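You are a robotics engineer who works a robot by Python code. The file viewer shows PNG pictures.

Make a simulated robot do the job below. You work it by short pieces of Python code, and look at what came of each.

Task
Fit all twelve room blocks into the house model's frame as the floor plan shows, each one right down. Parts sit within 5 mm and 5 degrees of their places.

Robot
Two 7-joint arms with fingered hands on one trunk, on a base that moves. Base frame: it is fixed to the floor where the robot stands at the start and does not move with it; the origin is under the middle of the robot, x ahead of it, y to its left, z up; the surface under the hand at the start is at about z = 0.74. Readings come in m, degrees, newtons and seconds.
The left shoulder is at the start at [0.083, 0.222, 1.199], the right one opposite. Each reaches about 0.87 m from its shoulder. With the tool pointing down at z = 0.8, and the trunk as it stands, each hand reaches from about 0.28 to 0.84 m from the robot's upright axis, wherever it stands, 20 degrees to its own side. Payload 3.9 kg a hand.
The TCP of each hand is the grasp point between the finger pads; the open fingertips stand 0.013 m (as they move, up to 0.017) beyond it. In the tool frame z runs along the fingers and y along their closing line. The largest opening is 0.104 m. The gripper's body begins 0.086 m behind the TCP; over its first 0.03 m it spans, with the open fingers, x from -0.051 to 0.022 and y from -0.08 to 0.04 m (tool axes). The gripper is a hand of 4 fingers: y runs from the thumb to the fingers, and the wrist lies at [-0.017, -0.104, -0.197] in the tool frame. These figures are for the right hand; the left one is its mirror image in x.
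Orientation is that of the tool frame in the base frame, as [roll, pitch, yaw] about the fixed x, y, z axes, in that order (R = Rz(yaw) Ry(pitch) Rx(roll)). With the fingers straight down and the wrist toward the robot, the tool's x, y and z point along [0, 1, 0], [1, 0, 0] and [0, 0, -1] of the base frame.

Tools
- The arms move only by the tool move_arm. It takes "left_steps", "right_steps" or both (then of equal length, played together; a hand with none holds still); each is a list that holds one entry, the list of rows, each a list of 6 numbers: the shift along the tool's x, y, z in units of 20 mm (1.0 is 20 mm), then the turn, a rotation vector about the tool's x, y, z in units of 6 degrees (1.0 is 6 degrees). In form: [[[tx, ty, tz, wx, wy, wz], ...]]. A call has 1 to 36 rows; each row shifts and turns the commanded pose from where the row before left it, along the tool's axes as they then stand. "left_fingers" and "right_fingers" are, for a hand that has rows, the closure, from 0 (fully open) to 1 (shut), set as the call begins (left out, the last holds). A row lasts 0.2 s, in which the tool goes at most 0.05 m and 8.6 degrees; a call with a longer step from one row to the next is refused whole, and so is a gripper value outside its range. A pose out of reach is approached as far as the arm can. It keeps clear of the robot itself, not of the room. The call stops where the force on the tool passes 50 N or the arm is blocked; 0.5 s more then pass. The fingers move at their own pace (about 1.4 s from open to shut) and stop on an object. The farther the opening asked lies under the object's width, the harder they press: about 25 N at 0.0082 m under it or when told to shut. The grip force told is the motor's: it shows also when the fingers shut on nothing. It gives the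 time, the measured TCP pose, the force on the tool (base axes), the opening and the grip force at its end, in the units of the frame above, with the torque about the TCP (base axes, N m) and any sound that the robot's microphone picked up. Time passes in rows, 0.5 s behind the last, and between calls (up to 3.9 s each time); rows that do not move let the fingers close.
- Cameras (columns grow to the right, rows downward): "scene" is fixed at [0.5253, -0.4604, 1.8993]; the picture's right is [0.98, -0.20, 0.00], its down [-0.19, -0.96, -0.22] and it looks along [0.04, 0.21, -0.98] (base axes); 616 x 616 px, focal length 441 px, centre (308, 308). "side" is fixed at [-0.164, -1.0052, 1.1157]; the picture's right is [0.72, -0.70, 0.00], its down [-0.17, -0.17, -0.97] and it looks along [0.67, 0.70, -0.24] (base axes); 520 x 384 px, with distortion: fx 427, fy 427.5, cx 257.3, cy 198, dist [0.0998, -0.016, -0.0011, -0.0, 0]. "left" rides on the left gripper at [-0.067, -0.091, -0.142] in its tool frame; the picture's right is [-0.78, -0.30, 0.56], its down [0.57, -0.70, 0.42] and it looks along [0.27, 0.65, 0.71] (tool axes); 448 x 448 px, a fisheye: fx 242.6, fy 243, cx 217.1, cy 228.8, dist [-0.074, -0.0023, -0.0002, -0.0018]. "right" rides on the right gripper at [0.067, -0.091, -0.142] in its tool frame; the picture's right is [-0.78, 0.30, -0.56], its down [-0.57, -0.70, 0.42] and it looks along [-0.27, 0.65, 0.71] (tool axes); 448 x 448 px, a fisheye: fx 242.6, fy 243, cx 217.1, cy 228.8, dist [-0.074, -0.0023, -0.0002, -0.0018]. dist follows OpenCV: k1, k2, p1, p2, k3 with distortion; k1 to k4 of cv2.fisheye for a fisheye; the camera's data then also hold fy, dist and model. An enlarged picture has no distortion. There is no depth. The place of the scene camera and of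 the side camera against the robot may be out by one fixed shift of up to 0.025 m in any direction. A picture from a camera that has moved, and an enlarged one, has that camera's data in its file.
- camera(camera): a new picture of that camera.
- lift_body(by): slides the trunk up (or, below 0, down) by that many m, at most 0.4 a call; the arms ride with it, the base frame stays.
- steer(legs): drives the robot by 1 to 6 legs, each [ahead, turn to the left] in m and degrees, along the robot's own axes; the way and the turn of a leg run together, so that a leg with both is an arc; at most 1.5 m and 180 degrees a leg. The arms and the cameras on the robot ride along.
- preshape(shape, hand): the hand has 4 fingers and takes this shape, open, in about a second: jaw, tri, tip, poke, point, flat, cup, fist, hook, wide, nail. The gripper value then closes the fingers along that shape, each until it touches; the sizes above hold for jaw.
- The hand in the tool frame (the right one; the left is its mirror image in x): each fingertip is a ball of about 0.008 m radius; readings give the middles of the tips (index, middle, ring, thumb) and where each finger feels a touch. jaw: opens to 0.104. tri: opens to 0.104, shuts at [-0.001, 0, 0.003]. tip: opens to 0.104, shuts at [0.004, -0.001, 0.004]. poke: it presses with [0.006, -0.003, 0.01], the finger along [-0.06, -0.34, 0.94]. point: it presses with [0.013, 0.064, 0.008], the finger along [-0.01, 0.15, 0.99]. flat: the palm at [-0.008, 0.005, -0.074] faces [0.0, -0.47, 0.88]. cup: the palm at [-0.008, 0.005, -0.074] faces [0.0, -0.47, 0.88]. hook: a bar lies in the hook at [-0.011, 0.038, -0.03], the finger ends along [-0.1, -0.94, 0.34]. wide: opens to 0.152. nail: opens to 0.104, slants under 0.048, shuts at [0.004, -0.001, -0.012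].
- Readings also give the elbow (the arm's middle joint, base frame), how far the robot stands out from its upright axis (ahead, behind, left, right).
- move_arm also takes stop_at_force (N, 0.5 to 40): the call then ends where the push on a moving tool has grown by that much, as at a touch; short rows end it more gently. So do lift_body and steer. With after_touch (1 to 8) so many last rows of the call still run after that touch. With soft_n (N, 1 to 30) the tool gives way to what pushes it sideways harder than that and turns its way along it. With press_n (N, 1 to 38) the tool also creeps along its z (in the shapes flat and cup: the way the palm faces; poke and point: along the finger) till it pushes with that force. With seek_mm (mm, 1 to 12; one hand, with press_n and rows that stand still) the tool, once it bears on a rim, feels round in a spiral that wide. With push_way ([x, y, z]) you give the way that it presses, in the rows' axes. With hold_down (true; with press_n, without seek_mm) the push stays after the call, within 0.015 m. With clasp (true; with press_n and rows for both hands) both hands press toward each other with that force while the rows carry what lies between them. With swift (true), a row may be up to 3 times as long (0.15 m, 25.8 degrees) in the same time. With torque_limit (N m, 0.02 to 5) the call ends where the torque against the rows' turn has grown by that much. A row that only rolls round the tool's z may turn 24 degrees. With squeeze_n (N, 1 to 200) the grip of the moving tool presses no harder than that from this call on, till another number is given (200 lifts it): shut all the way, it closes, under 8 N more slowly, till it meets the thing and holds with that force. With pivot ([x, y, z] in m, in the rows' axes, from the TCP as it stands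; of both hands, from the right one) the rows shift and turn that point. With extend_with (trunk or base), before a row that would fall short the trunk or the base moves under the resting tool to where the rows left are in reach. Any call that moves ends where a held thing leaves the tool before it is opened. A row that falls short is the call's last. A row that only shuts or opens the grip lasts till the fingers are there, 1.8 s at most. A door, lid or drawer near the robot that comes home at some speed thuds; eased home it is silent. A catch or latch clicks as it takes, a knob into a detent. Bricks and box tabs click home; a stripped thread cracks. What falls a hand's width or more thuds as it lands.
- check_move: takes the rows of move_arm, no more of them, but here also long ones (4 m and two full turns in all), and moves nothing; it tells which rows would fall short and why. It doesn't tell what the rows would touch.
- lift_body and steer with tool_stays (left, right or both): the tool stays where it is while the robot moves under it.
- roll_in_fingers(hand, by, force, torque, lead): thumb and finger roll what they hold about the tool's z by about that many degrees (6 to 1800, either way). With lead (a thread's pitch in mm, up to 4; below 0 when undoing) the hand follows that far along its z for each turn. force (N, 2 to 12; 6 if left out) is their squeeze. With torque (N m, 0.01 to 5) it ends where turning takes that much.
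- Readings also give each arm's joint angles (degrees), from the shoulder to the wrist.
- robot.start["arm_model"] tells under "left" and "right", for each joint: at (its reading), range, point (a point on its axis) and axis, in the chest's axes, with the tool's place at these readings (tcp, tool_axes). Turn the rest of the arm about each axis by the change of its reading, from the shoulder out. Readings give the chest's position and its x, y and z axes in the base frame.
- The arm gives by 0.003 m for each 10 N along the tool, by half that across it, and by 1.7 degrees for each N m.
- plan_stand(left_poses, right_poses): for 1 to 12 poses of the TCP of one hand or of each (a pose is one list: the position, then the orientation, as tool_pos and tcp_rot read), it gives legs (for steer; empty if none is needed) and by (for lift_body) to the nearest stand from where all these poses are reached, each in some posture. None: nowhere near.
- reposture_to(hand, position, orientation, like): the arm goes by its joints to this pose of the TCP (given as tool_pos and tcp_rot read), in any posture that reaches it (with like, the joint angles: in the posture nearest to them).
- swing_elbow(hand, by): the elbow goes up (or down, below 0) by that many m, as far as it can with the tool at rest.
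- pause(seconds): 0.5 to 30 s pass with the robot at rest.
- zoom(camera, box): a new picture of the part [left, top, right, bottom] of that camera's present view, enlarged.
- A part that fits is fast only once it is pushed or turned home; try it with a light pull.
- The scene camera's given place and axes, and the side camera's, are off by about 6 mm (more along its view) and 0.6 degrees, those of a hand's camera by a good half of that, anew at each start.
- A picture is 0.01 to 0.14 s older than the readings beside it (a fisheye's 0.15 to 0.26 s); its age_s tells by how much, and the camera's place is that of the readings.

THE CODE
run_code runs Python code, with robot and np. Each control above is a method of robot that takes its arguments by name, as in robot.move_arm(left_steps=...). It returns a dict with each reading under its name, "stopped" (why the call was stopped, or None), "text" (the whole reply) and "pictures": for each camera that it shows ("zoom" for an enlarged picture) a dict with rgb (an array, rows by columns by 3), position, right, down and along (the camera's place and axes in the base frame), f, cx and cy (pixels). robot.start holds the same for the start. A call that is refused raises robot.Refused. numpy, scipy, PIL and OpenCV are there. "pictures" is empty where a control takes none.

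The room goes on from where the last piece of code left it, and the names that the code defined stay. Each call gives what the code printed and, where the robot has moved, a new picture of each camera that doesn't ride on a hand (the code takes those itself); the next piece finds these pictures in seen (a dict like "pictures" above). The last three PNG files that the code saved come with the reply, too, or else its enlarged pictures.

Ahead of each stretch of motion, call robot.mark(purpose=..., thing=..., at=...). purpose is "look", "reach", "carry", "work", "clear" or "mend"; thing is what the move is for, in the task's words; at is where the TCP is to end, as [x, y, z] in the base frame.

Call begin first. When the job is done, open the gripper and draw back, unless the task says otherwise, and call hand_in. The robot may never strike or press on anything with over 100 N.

Request:
begin()

```text
The code runs in /workdir/runs/start0.
time_s: 0.0
left_tool_pos: [0.5439, 0.0931, 0.9825]
left_tcp_rot: [179.9, 0.0, 89.9]
left_contact_force: [0.1, 0.0, 0.3]
left_torque: [0.0, -0.03, -0.01]
left_finger_gap: 0.1036
left_gripper_force: 0.1
left_shape: jaw
left_fingertips: [[-0.0124, 0.0596, 0.0034], [0.0109, 0.0589, 0.0048], [0.0355, 0.0602, 0.0001], [-0.0001, -0.0589, 0.0008]]
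left_joint angles: [38.5, 43.0, -43.0, 125.1, 28.0, -95.2, 63.7]
left_elbow: [0.2681, 0.3835, 1.041]
right_tool_pos: [0.4461, -0.4089, 1.0122]
right_tcp_rot: [180.0, 0.0, 90.0]
right_contact_force: [1.4, -0.8, 0.4]
right_torque: [-0.03, 0.04, 0.0]
right_finger_gap: 0.1036
right_gripper_force: 0.0
right_shape: jaw
right_fingertips: [[0.0119, 0.059, 0.0034], [-0.0112, 0.0606, 0.0036], [-0.0346, 0.0589, -0.0006], [-0.0007, -0.0595, 0.0013]]
right_joint angles: [8.2, 146.5, -47.2, 130.1, 10.0, 5.6, 116.6]
right_elbow: [0.0672, -0.4016, 1.427]
trunk travel left (down, up): [-0.648, 0.292]
robot x, y, heading: [-0.0007, 0.004, -0.2]
stands out: [0.621, 0.235, 0.458, 0.504]
chest position: [-0.0002, -0.0003, 1.1944]
chest axes: [[1.0, 0.0, -0.0001], [0.0, 1.0, 0.0001], [0.0001, -0.0001, 1.0]]
at 0 s; pictures: scene, side
```

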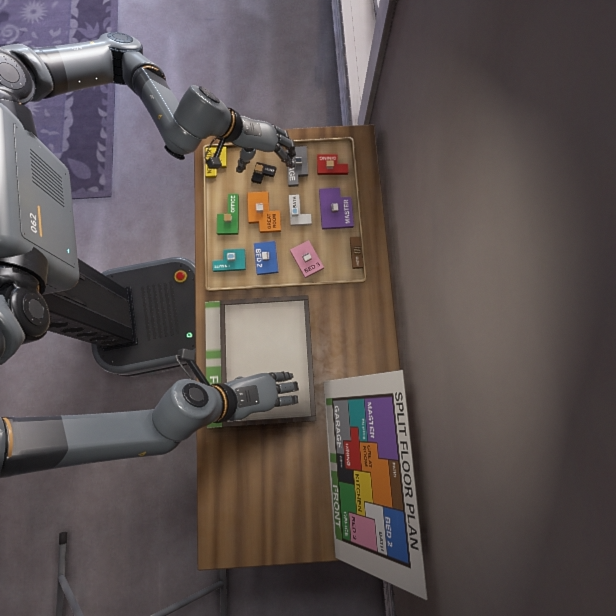

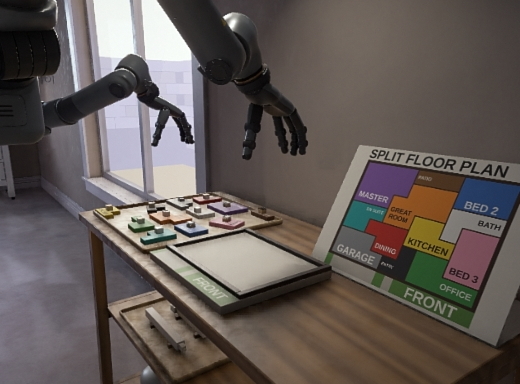

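```python
from PIL import Image
import cv2, json
print(robot.start.keys())
for k,v in robot.start['pictures'].items():
    print(k,{a:b for a,b in v.items() if a!='rgb'})
print(robot.start['arm_model'])
Z={}
def zoom(cam,box,name):
    r=robot.zoom(camera=cam,box=box)
    p=r['pictures']['zoom']
    Z[name]=p
    Image.fromarray(p['rgb']).save(name+'.png')
    print(name,p['rgb'].shape,{a:b for a,b in p.items() if a!='rgb'})
    return p
zoom('scene',[195,125,375,305],'tray')
zoom('side',[310,135,520,345],'plan')
zoom('scene',[185,285,335,435],'frame')
```

```text
dict_keys(['stopped', 'text', 'time_s', 'left_tool_pos', 'left_tcp_rot', 'left_contact_force', 'left_torque', 'left_finger_gap', 'left_gripper_force', 'left_shape', 'left_fingertips', 'left_joint angles', 'left_elbow', 'right_tool_pos', 'right_tcp_rot', 'right_contact_force', 'right_torque', 'right_finger_gap', 'right_gripper_force', 'right_shape', 'right_fingertips', 'right_joint angles', 'right_elbow', 'trunk travel left (down, up)', 'robot x, y, heading', 'stands out', 'chest position', 'chest axes', 'pictures', 'arm_model'])
scene {'position': array([ 0.5253, -0.4604,  1.8993]), 'right': array([ 0.9804, -0.1971,  0.    ]), 'down': array([-0.1925, -0.9571, -0.2164]), 'along': array([ 0.0427,  0.2122, -0.9763]), 'f': 441.1, 'cx': 308.0, 'cy': 308.0, 'age_s': 0.051}
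right {'position': array([ 0.3552, -0.3427,  1.155 ]), 'right': array([ 0.2961, -0.7757,  0.5573]), 'down': array([-0.7018, -0.5724, -0.4239]), 'along': array([ 0.6478, -0.2657, -0.7139]), 'f': 242.6, 'cx': 217.1, 'cy': 228.8, 'fy': 243.0, 'dist': array([-0.074 , -0.0023, -0.0002, -0.0018]), 'model': 'fisheye', 'age_s': 0.219}
left {'position': array([0.4539, 0.0248, 1.1243]), 'right': array([-0.2972, -0.7761, -0.5562]), 'down': array([-0.7015,  0.5726, -0.4242]), 'along': array([ 0.6477,  0.2642, -0.7146]), 'f': 242.6, 'cx': 217.1, 'cy': 228.8, 'fy': 243.0, 'dist': array([-0.074 , -0.0023, -0.0002, -0.0018]), 'model': 'fisheye', 'age_s': 0.162}
side {'position': array([-0.164 , -1.0052,  1.1157]), 'right': array([ 0.7189, -0.6951,  0.    ]), 'down': array([-0.1677, -0.1734, -0.9705]), 'along': array([ 0.6746,  0.6977, -0.2412]), 'f': 427.0, 'cx': 257.3, 'cy': 198.0, 'fy': 427.5, 'dist': array([ 0.0998, -0.016 , -0.0011, -0.    ,  0.    ]), 'model': 'radial', 'age_s': 0.044}
{'left': {'at': [38.47, 43.02, -43.03, 125.14, 27.98, -95.24, 63.73], 'range': [[-66.0, 170.0], [-23.0, 147.0], [-147.0, 147.0], [2.0, 144.0], [-164.0, 164.0], [-115.0, 115.0], [-172.0, 172.0]], 'point': [[0.0698, 0.1536, 0.0001], [0.0826, 0.2218, 0.0043], [0.1312, 0.276, -0.0429], [0.2671, 0.383, -0.1522], [0.3261, 0.2896, -0.128], [0.439, 0.1099, -0.0164], [0.4721, 0.1099, -0.0603]], 'axis': [[0.0, -0.9554, -0.2955], [0.7829, -0.1838, 0.5944], [-0.56, -0.6245, 0.5444], [-0.336, -0.4294, -0.8383], [-0.297, 0.8929, -0.3383], [-0.7161, -0.4427, -0.5397], [-0.6019, 0.0001, 0.7986]], 'slides': [False, False, False, False, False, False, False], 'tcp': [0.5435, 0.0931, -0.2129], 'tool_axes': [[-0.0001, 1.0, -0.0001], [1.0, 0.0001, 0.0001], [0.0001, -0.0001, -1.0]]}, 'right': {'at': [8.16, 146.5, -47.18, 130.11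, 10.01, 5.62, 116.65], 'range': [[-66.0, 170.0], [-23.0, 147.0], [-147.0, 147.0], [2.0, 144.0], [-164.0, 164.0], [-115.0, 115.0], [-172.0, 172.0]], 'point': [[0.0698, -0.1535, 0.0001], [0.0727, -0.2229, 0.0003], [0.0649, -0.2709, 0.0721], [0.0692, -0.4004, 0.2305], [0.1507, -0.4337, 0.1597], [0.3417, -0.4265, 0.0148], [0.3748, -0.4265, -0.0291]], 'axis': [[0.0, -0.9553, 0.2956], [-0.9899, -0.0419, -0.1357], [-0.09, -0.5537, 0.8278], [0.6514, 0.596, 0.4695], [0.6342, -0.088, -0.7681], [0.7139, 0.4483, 0.538], [0.6021, -0.0005, -0.7984]], 'slides': [False, False, False, False, False, False, False], 'tcp': [0.4462, -0.4098, -0.1817], 'tool_axes': [[0.0005, 1.0, -0.0002], [1.0, -0.0005, 0.0003], [0.0003, -0.0002, -1.0]]}}
tray (616, 616, 3) {'position': array([ 0.5253, -0.4604,  1.8993]), 'right': array([ 0.9804, -0.1971,  0.    ]), 'down': array([-0.1925, -0.9571, -0.2164]), 'along': array([ 0.0427,  0.2122, -0.9763]), 'f': 1509.5, 'cx': 386.7, 'cy': 626.3, 'age_s': 0.051}
plan (385, 520, 3) {'position': array([-0.164 , -1.0052,  1.1157]), 'right': array([ 0.7189, -0.6951,  0.    ]), 'down': array([-0.1677, -0.1734, -0.9705]), 'along': array([ 0.6746,  0.6977, -0.2412]), 'f': 791.5, 'cx': 32.4, 'cy': 116.1, 'age_s': 0.044}
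frame (616, 616, 3) {'position': array([ 0.5253, -0.4604,  1.8993]), 'right': array([ 0.9804, -0.1971,  0.    ]), 'down': array([-0.1925, -0.9571, -0.2164]), 'along': array([ 0.0427,  0.2122, -0.9763]), 'f': 1811.4, 'cx': 505.1, 'cy': 94.5, 'age_s': 0.051}
at 0 s; pictures: tray.png, plan.png, frame.png
```

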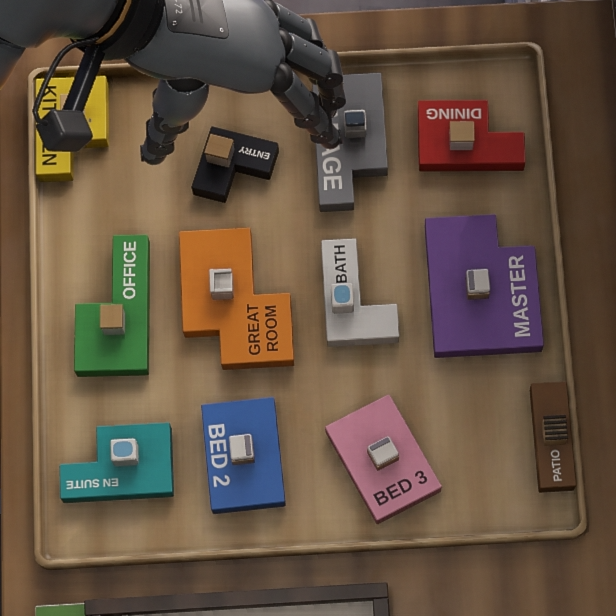

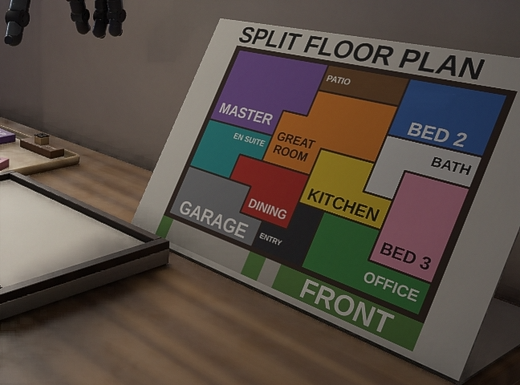

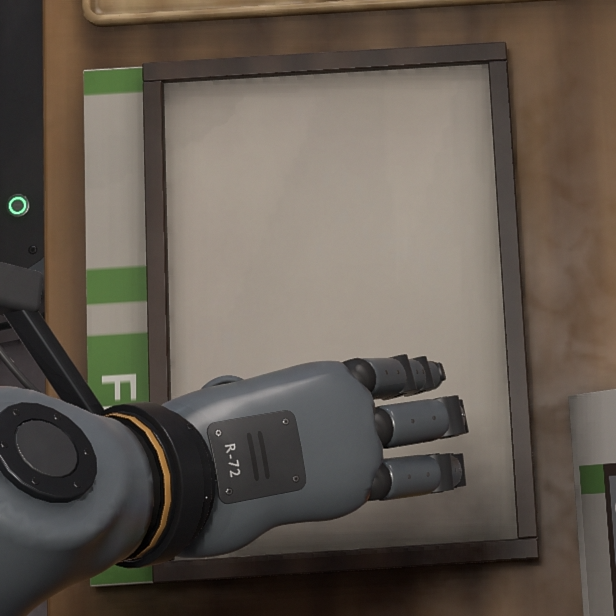

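```python
def cam(c,name):
    r=robot.camera(camera=c)
    p=r['pictures'][c]
    Z[name]=p
    Image.fromarray(p['rgb']).resize((896,896),Image.LANCZOS).save(name+'.png')
    print(name,p['rgb'].shape,{a:b for a,b in p.items() if a!='rgb'})
    return p
cam('left','l0');cam('right','r0')
zoom('side',[80,165,290,285],'sidetray')
```

```text
l0 (448, 448, 3) {'position': array([0.4539, 0.0248, 1.1243]), 'right': array([-0.2972, -0.7761, -0.5562]), 'down': array([-0.7015,  0.5726, -0.4242]), 'along': array([ 0.6477,  0.2642, -0.7146]), 'f': 242.6, 'cx': 217.1, 'cy': 228.8, 'fy': 243.0, 'dist': array([-0.074 , -0.0023, -0.0002, -0.0018]), 'model': 'fisheye', 'age_s': 0.162}
r0 (448, 448, 3) {'position': array([ 0.3552, -0.3427,  1.155 ]), 'right': array([ 0.2961, -0.7757,  0.5573]), 'down': array([-0.7018, -0.5724, -0.4239]), 'along': array([ 0.6478, -0.2657, -0.7139]), 'f': 242.6, 'cx': 217.1, 'cy': 228.8, 'fy': 243.0, 'dist': array([-0.074 , -0.0023, -0.0002, -0.0018]), 'model': 'fisheye', 'age_s': 0.219}
sidetray (385, 520, 3) {'position': array([-0.164 , -1.0052,  1.1157]), 'right': array([ 0.7189, -0.6951,  0.    ]), 'down': array([-0.1677, -0.1734, -0.9705]), 'along': array([ 0.6746,  0.6977, -0.2412]), 'f': 1072.3, 'cx': 438.0, 'cy': 125.1, 'age_s': 0.044}
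at 0 s; pictures: l0.png, r0.png, sidetray.png
```

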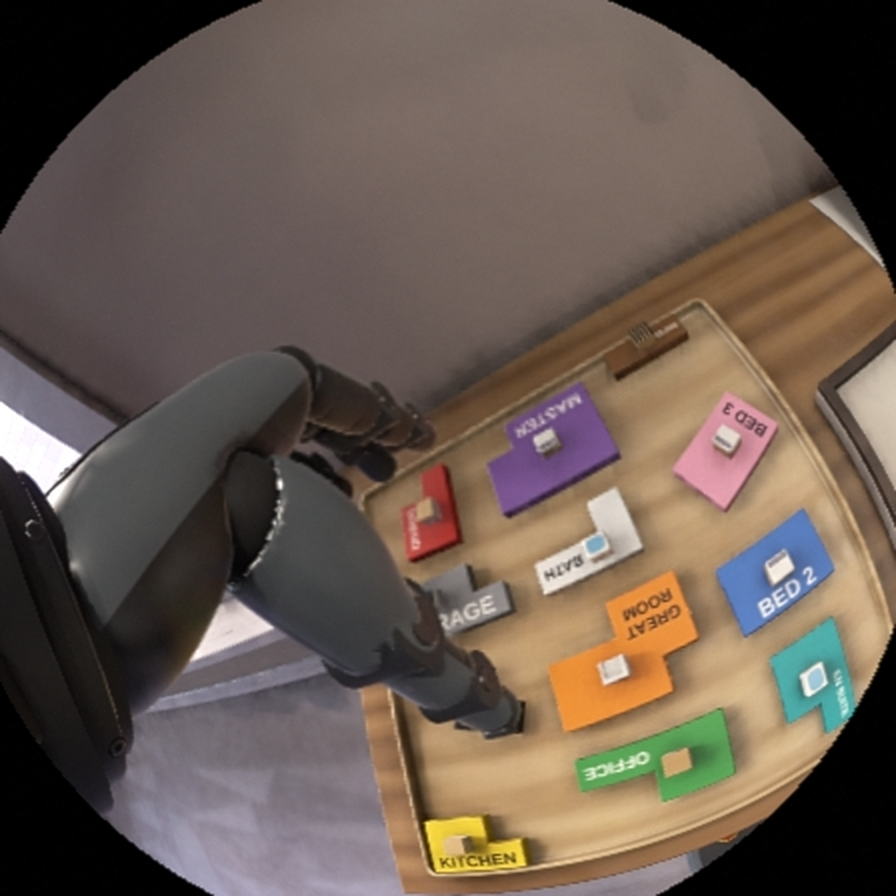

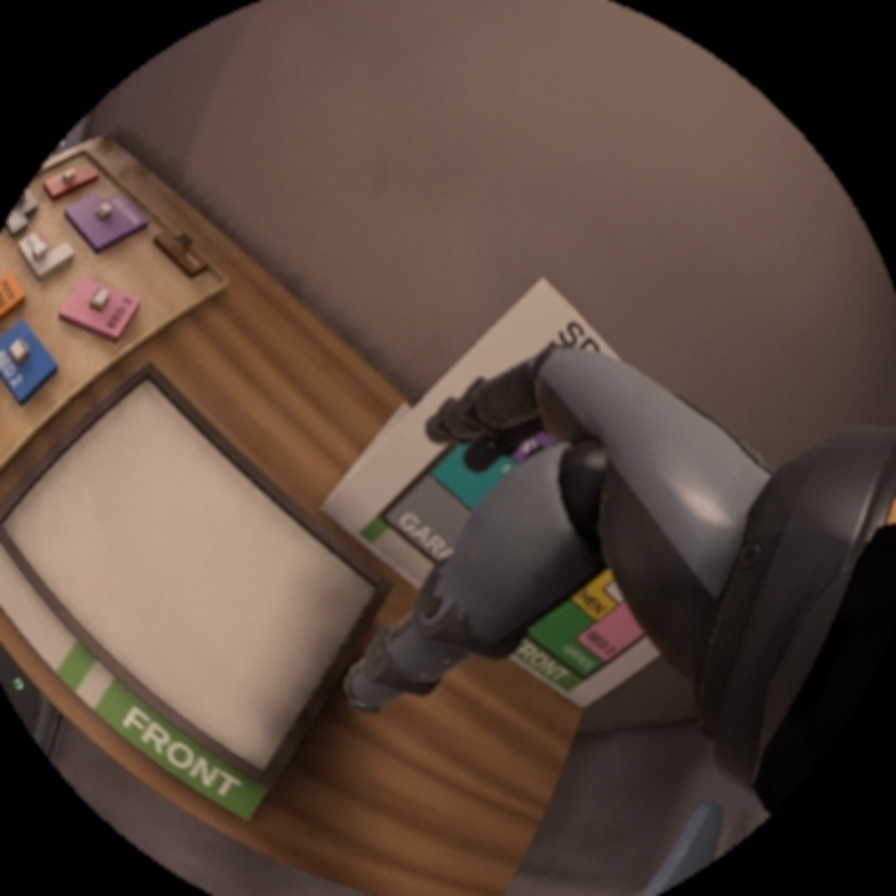

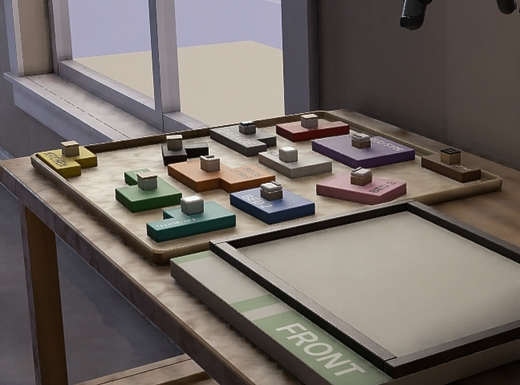

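```python
zoom('scene',[300,370,500,580],'plan_s')
zoom('side',[335,150,520,335],'plan2')
# rectify
p=Z['plan2']
Image.fromarray(p['rgb']).resize((1560,1155),Image.LANCZOS).save('plan2.png')
```

```text
plan_s (616, 616, 3) {'position': array([ 0.5253, -0.4604,  1.8993]), 'right': array([ 0.9804, -0.1971,  0.    ]), 'down': array([-0.1925, -0.9571, -0.2164]), 'along': array([ 0.0427,  0.2122, -0.9763]), 'f': 1293.9, 'cx': 38.1, 'cy': -181.9, 'age_s': 0.051}
plan2 (385, 520, 3) {'position': array([-0.164 , -1.0052,  1.1157]), 'right': array([ 0.7189, -0.6951,  0.    ]), 'down': array([-0.1677, -0.1734, -0.9705]), 'along': array([ 0.6746,  0.6977, -0.2412]), 'f': 898.9, 'cx': -33.8, 'cy': 100.4, 'age_s': 0.044}
at 0 s; pictures: plan_s.png, plan2.png
```

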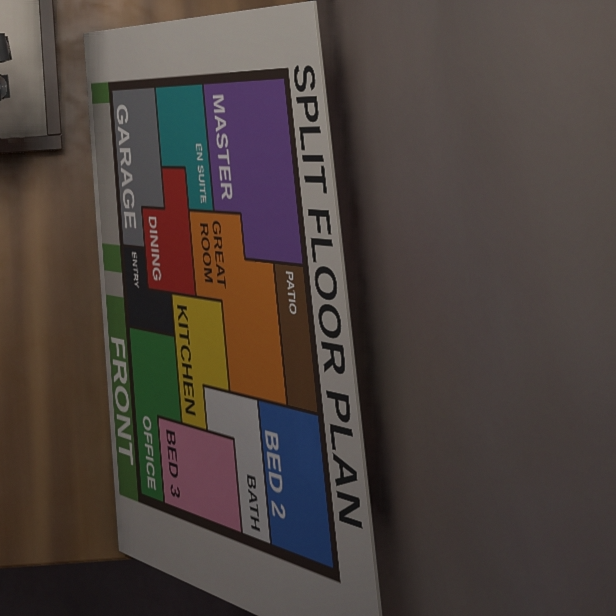

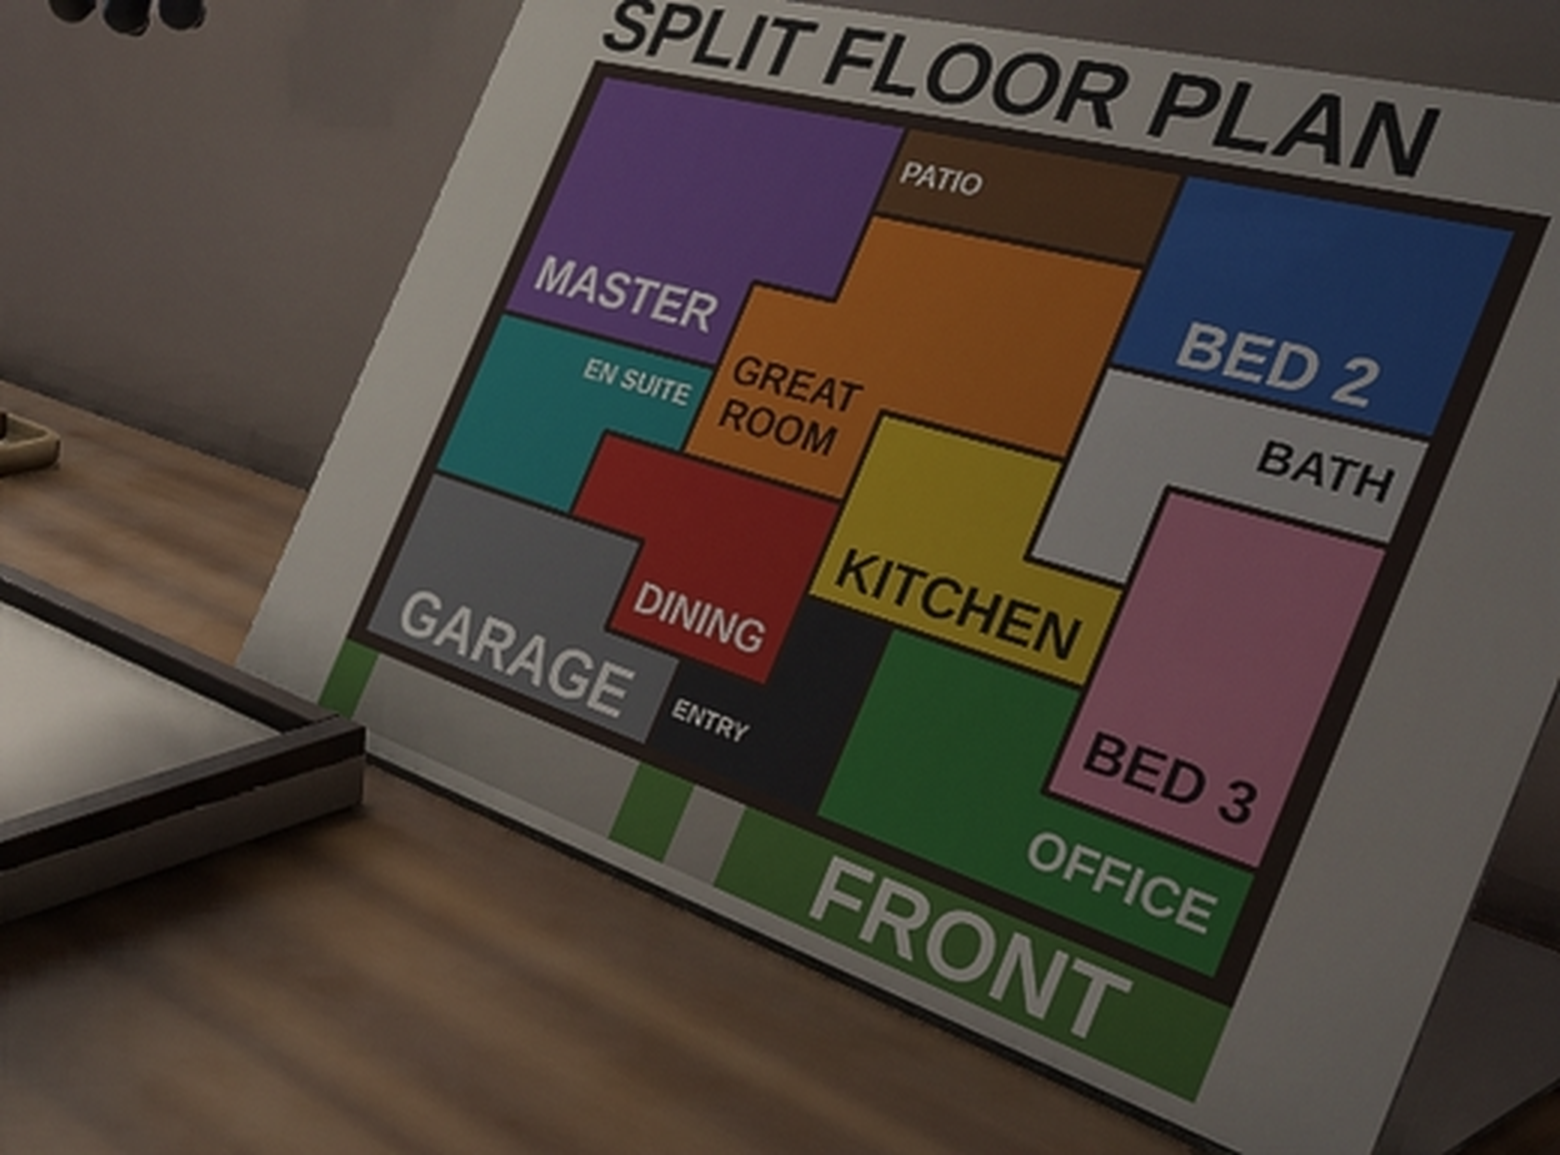

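```python
im=np.array(Image.open('plan2.png'))
src=np.float32([[603,76],[1517,231],[1214,977],[365,629]])
W,H=1200,840
dst=np.float32([[0,0],[W,0],[W,H],[0,H]])+40
M=cv2.getPerspectiveTransform(src,dst)
out=cv2.warpPerspective(im,M,(W+80,H+80))
out=np.clip(out.astype(float)*1.6,0,255).astype(np.uint8)
Image.fromarray(out).save('planrect.png')

def ray(p,u,v):
    u=np.asarray(u,float);v=np.asarray(v,float)
    fx=p['f'];fy=p.get('fy',fx)
    x=(u-p['cx'])/fx;y=(v-p['cy'])/fy
    if p.get('model')=='fisheye':
        pts=np.stack([x.ravel(),y.ravel()],-1).reshape(-1,1,2)
        q=cv2.fisheye.undistortPoints(pts,np.eye(3),np.array(p['dist'])).reshape(-1,2)
        x=q[:,0].reshape(x.shape);y=q[:,1].reshape(y.shape)
    elif p.get('model')=='radial':
        pts=np.stack([x.ravel(),y.ravel()],-1).reshape(-1,1,2)
        q=cv2.undistortPoints(pts,np.eye(3),np.array(p['dist'])).reshape(-1,2)
        x=q[:,0].reshape(x.shape);y=q[:,1].reshape(y.shape)
    return x[...,None]*p['right']+y[...,None]*p['down']+p['along']
def onz(p,u,v,z):
    d=ray(p,u,v);t=(z-p['position'][2])/d[...,2]
    return p['position']+t[...,None]*d
def proj(p,P):
    P=np.asarray(P,float)-p['position']
    X=P@p['right'];Y=P@p['down'];Zc=P@p['along']
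    fx=p['f'];fy=p.get('fy',fx)
    if p.get('model')=='fisheye':
        r=np.hypot(X,Y)+1e-12;th=np.arctan2(r,Zc);k=p['dist']
        td=th*(1+k[0]*th**2+k[1]*th**4+k[2]*th**6+k[3]*th**8)
        x=X/r*td;y=Y/r*td
    else:
        x=X/Zc;y=Y/Zc
        if p.get('model')=='radial':
            k=p['dist'];r2=x*x+y*y;s=1+k[0]*r2+k[1]*r2**2+k[4]*r2**3
            x,y=x*s+2*k[2]*x*y+k[3]*(r2+2*x*x),y*s+k[2]*(r2+2*y*y)+2*k[3]*x*y
    return np.stack([x*fx+p['cx'],y*fy+p['cy']],-1)
def tri(obs):
    A=np.zeros((3,3));b=np.zeros(3)
    for p,u,v in obs:
        d=ray(p,u,v);d=d/np.linalg.norm(d);Mx=np.eye(3)-np.outer(d,d)
        A+=Mx;b+=Mx@p['position']
    X=np.linalg.solve(A,b)
    return X,[np.round(proj(p,X)-[u,v],1) for p,u,v in obs]
# frame outer top corners
print(tri([(Z['frame'],537,557),(Z['plan2'],365/3,727/3)]))
print(tri([(Z['frame'],506,43),(Z['sidetray'],412,201)]))
print(tri([(Z['frame'],143,64),(Z['sidetray'],209,242)]))
print(tri([(Z['frame'],83,69),(Z['sidetray'],171,259)]))
for uv in [(163,81),(488,62),(518,538),(170,562)]:
    print(onz(Z['frame'],*uv,0.77))
```

```text
(array([ 0.53870222, -0.5018358 ,  0.75607526]), [array([2.9, 2.6]), array([-2.4, -0.1])])
(array([ 0.58612596, -0.18163133,  0.75449347]), [array([6.3, 4.2]), array([-4.5, -0.7])])
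(array([ 0.35232084, -0.14883702,  0.75842818]), [array([5.2, 2.7]), array([-3.8, -0.9])])
(array([ 0.31304453, -0.14272139,  0.75014123]), [array([6.6, 3.2]), array([-4.9, -1.2])])
[ 0.36190663 -0.16314554  0.77      ]
[ 0.56815159 -0.19186172  0.77      ]
[ 0.52809847 -0.4862256   0.77      ]
[ 0.3192207  -0.45859818  0.77      ]
at 0 s; pictures: planrect.png
```

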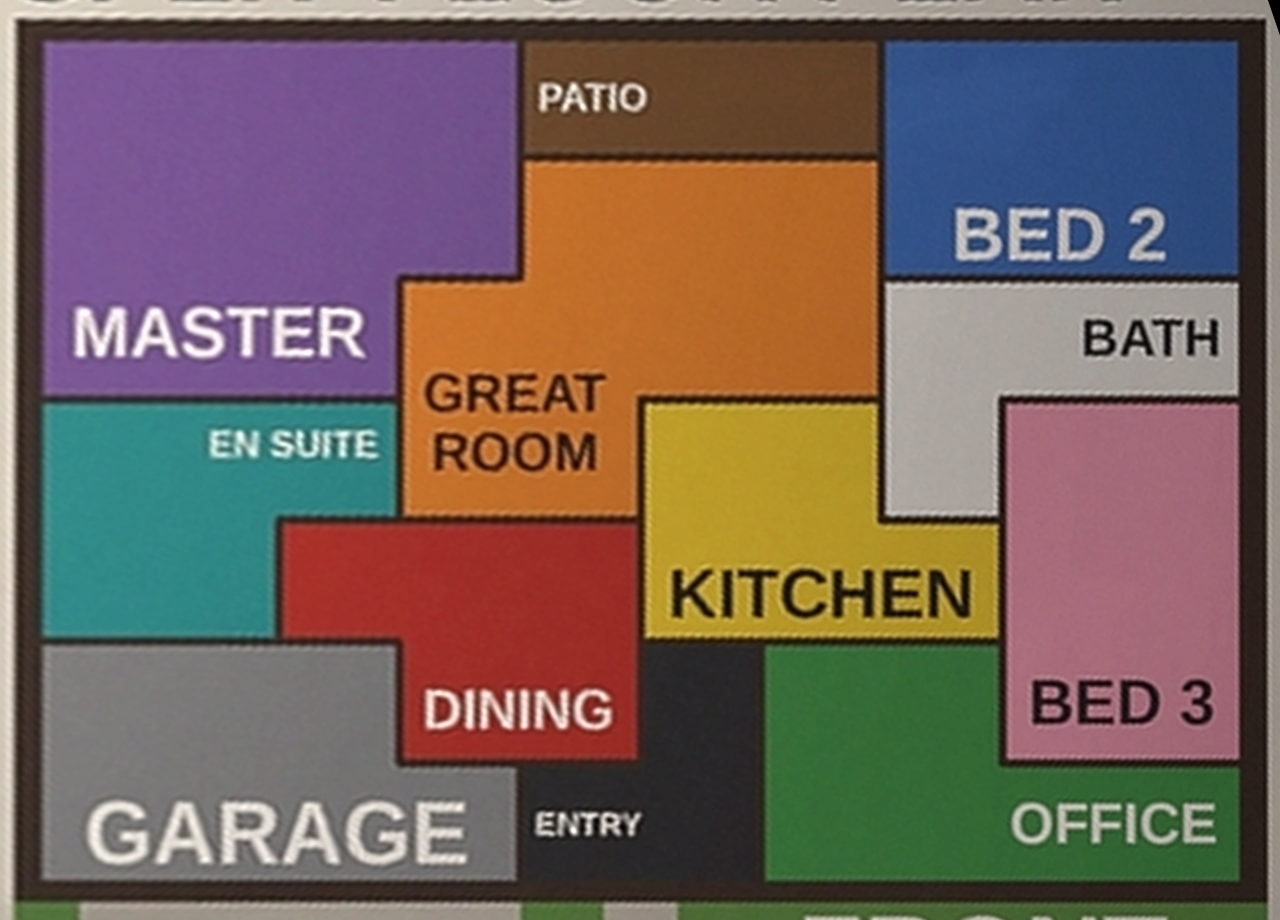

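```python
zoom('scene',[198,135,301,238],'s_a')
zoom('scene',[270,135,373,238],'s_b')
zoom('scene',[198,190,301,293],'s_c')
```

```text
s_a (616, 616, 3) {'position': array([ 0.5253, -0.4604,  1.8993]), 'right': array([ 0.9804, -0.1971,  0.    ]), 'down': array([-0.1925, -0.9571, -0.2164]), 'along': array([ 0.0427,  0.2122, -0.9763]), 'f': 2638.0, 'cx': 657.9, 'cy': 1034.6, 'age_s': 0.051}
s_b (616, 616, 3) {'position': array([ 0.5253, -0.4604,  1.8993]), 'right': array([ 0.9804, -0.1971,  0.    ]), 'down': array([-0.1925, -0.9571, -0.2164]), 'along': array([ 0.0427,  0.2122, -0.9763]), 'f': 2638.0, 'cx': 227.3, 'cy': 1034.6, 'age_s': 0.051}
s_c (616, 616, 3) {'position': array([ 0.5253, -0.4604,  1.8993]), 'right': array([ 0.9804, -0.1971,  0.    ]), 'down': array([-0.1925, -0.9571, -0.2164]), 'along': array([ 0.0427,  0.2122, -0.9763]), 'f': 2638.0, 'cx': 657.9, 'cy': 705.7, 'age_s': 0.051}
at 0 s; pictures: s_a.png, s_b.png, s_c.png
```

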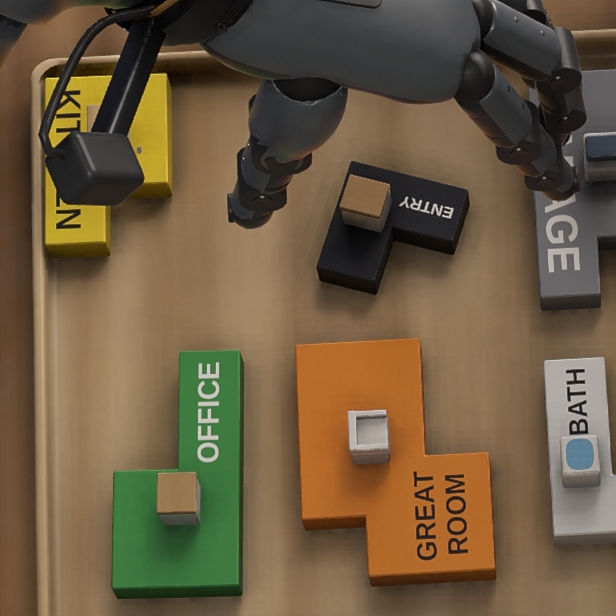

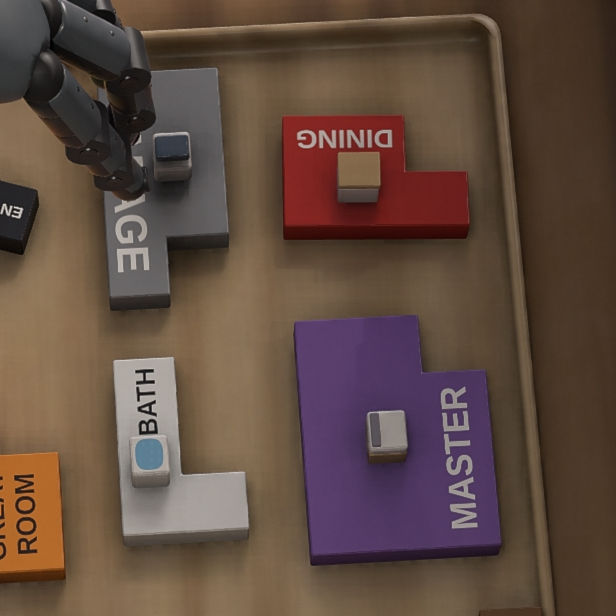

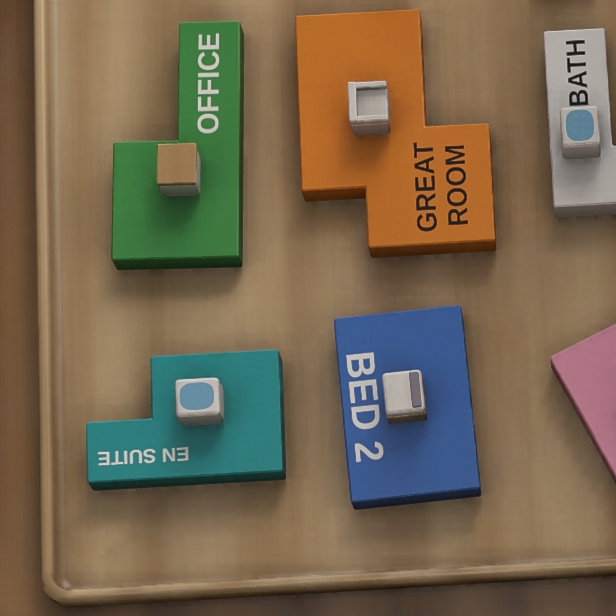

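```python
zoom('scene',[270,185,373,288],'s_d')
zoom('side',[120,195,207,259],'d_a')
zoom('side',[185,195,272,259],'d_b')
for n in ['d_a','d_b']:
    Image.fromarray(Z[n]['rgb']).resize((1040,770),Image.LANCZOS).save(n+'.png')
```

```text
s_d (616, 616, 3) {'position': array([ 0.5253, -0.4604,  1.8993]), 'right': array([ 0.9804, -0.1971,  0.    ]), 'down': array([-0.1925, -0.9571, -0.2164]), 'along': array([ 0.0427,  0.2122, -0.9763]), 'f': 2638.0, 'cx': 227.3, 'cy': 735.6, 'age_s': 0.051}
d_a (385, 520, 3) {'position': array([-0.164 , -1.0052,  1.1157]), 'right': array([ 0.7189, -0.6951,  0.    ]), 'down': array([-0.1677, -0.1734, -0.9705]), 'along': array([ 0.6746,  0.6977, -0.2412]), 'f': 2581.1, 'cx': 822.4, 'cy': 18.0, 'age_s': 0.044}
d_b (385, 520, 3) {'position': array([-0.164 , -1.0052,  1.1157]), 'right': array([ 0.7189, -0.6951,  0.    ]), 'down': array([-0.1677, -0.1734, -0.9705]), 'along': array([ 0.6746,  0.6977, -0.2412]), 'f': 2558.8, 'cx': 431.9, 'cy': 19.3, 'age_s': 0.044}
at 0 s; pictures: s_d.png, d_a.png, d_b.png
```

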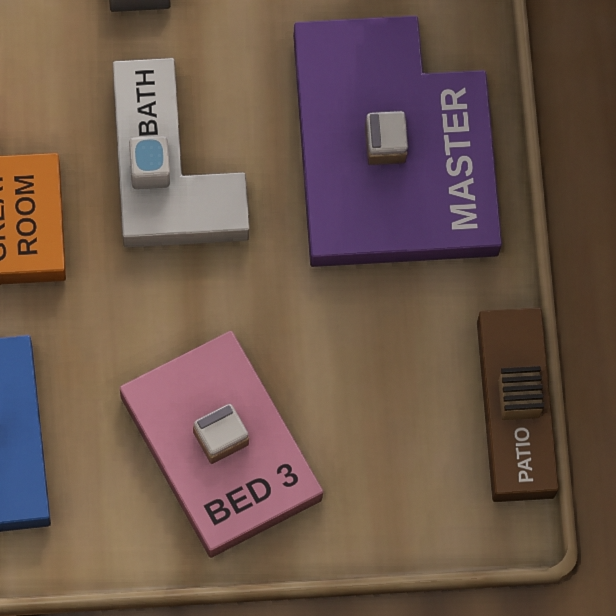

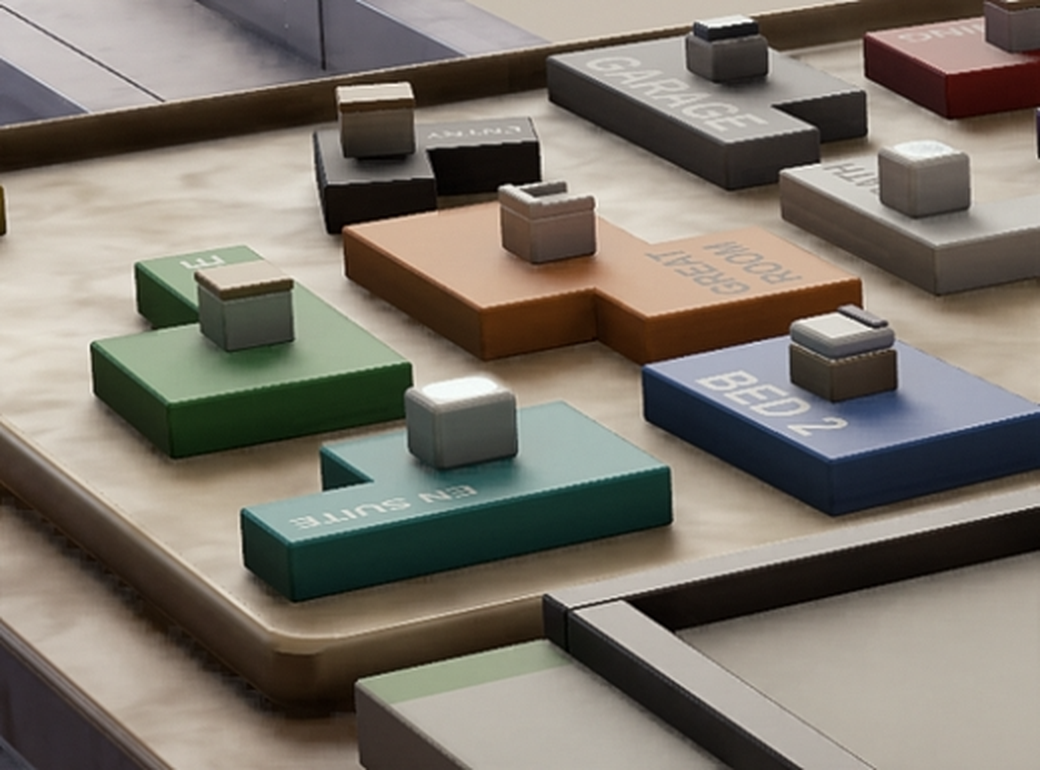

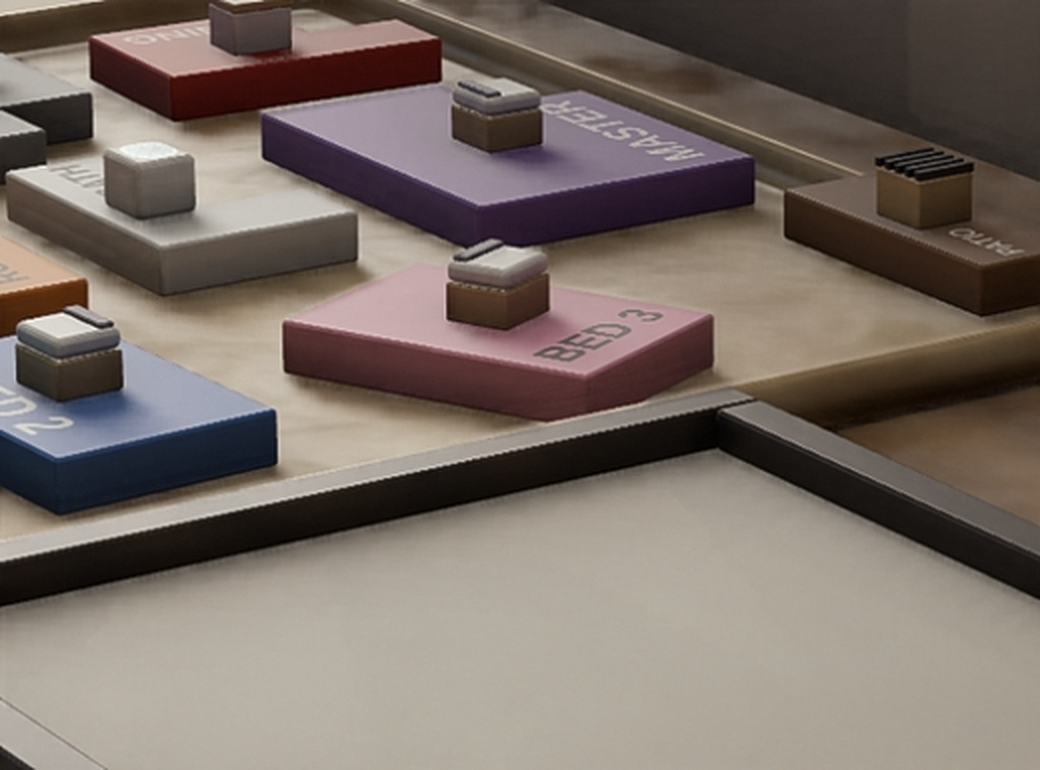

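```python
def big(name,k=2):
    a=Z[name]['rgb'];Image.fromarray(a).resize((a.shape[1]*k,a.shape[0]*k),Image.LANCZOS).save(name+'.png')
zoom('left',[230,140,400,310],'l_a');big('l_a')
zoom('left',[260,250,430,420],'l_b');big('l_b')
zoom('right',[0,170,220,420],'r_a');big('r_a')
```

```text
l_a (448, 448, 3) {'position': array([0.4539, 0.0248, 1.1243]), 'right': array([-0.2972, -0.7761, -0.5562]), 'down': array([-0.7015,  0.5726, -0.4242]), 'along': array([ 0.6477,  0.2642, -0.7146]), 'f': 421.2, 'cx': -22.5, 'cy': 235.4, 'age_s': 0.162}
l_b (448, 448, 3) {'position': array([0.4539, 0.0248, 1.1243]), 'right': array([-0.2972, -0.7761, -0.5562]), 'down': array([-0.7015,  0.5726, -0.4242]), 'along': array([ 0.6477,  0.2642, -0.7146]), 'f': 217.9, 'cx': -19.5, 'cy': -19.5, 'age_s': 0.162}
r_a (448, 448, 3) {'position': array([ 0.3552, -0.3427,  1.155 ]), 'right': array([ 0.2961, -0.7757,  0.5573]), 'down': array([-0.7018, -0.5724, -0.4239]), 'along': array([ 0.6478, -0.2657, -0.7139]), 'f': 175.2, 'cx': 375.4, 'cy': 72.2, 'age_s': 0.219}
at 0 s; pictures: l_a.png, l_b.png, r_a.png
```

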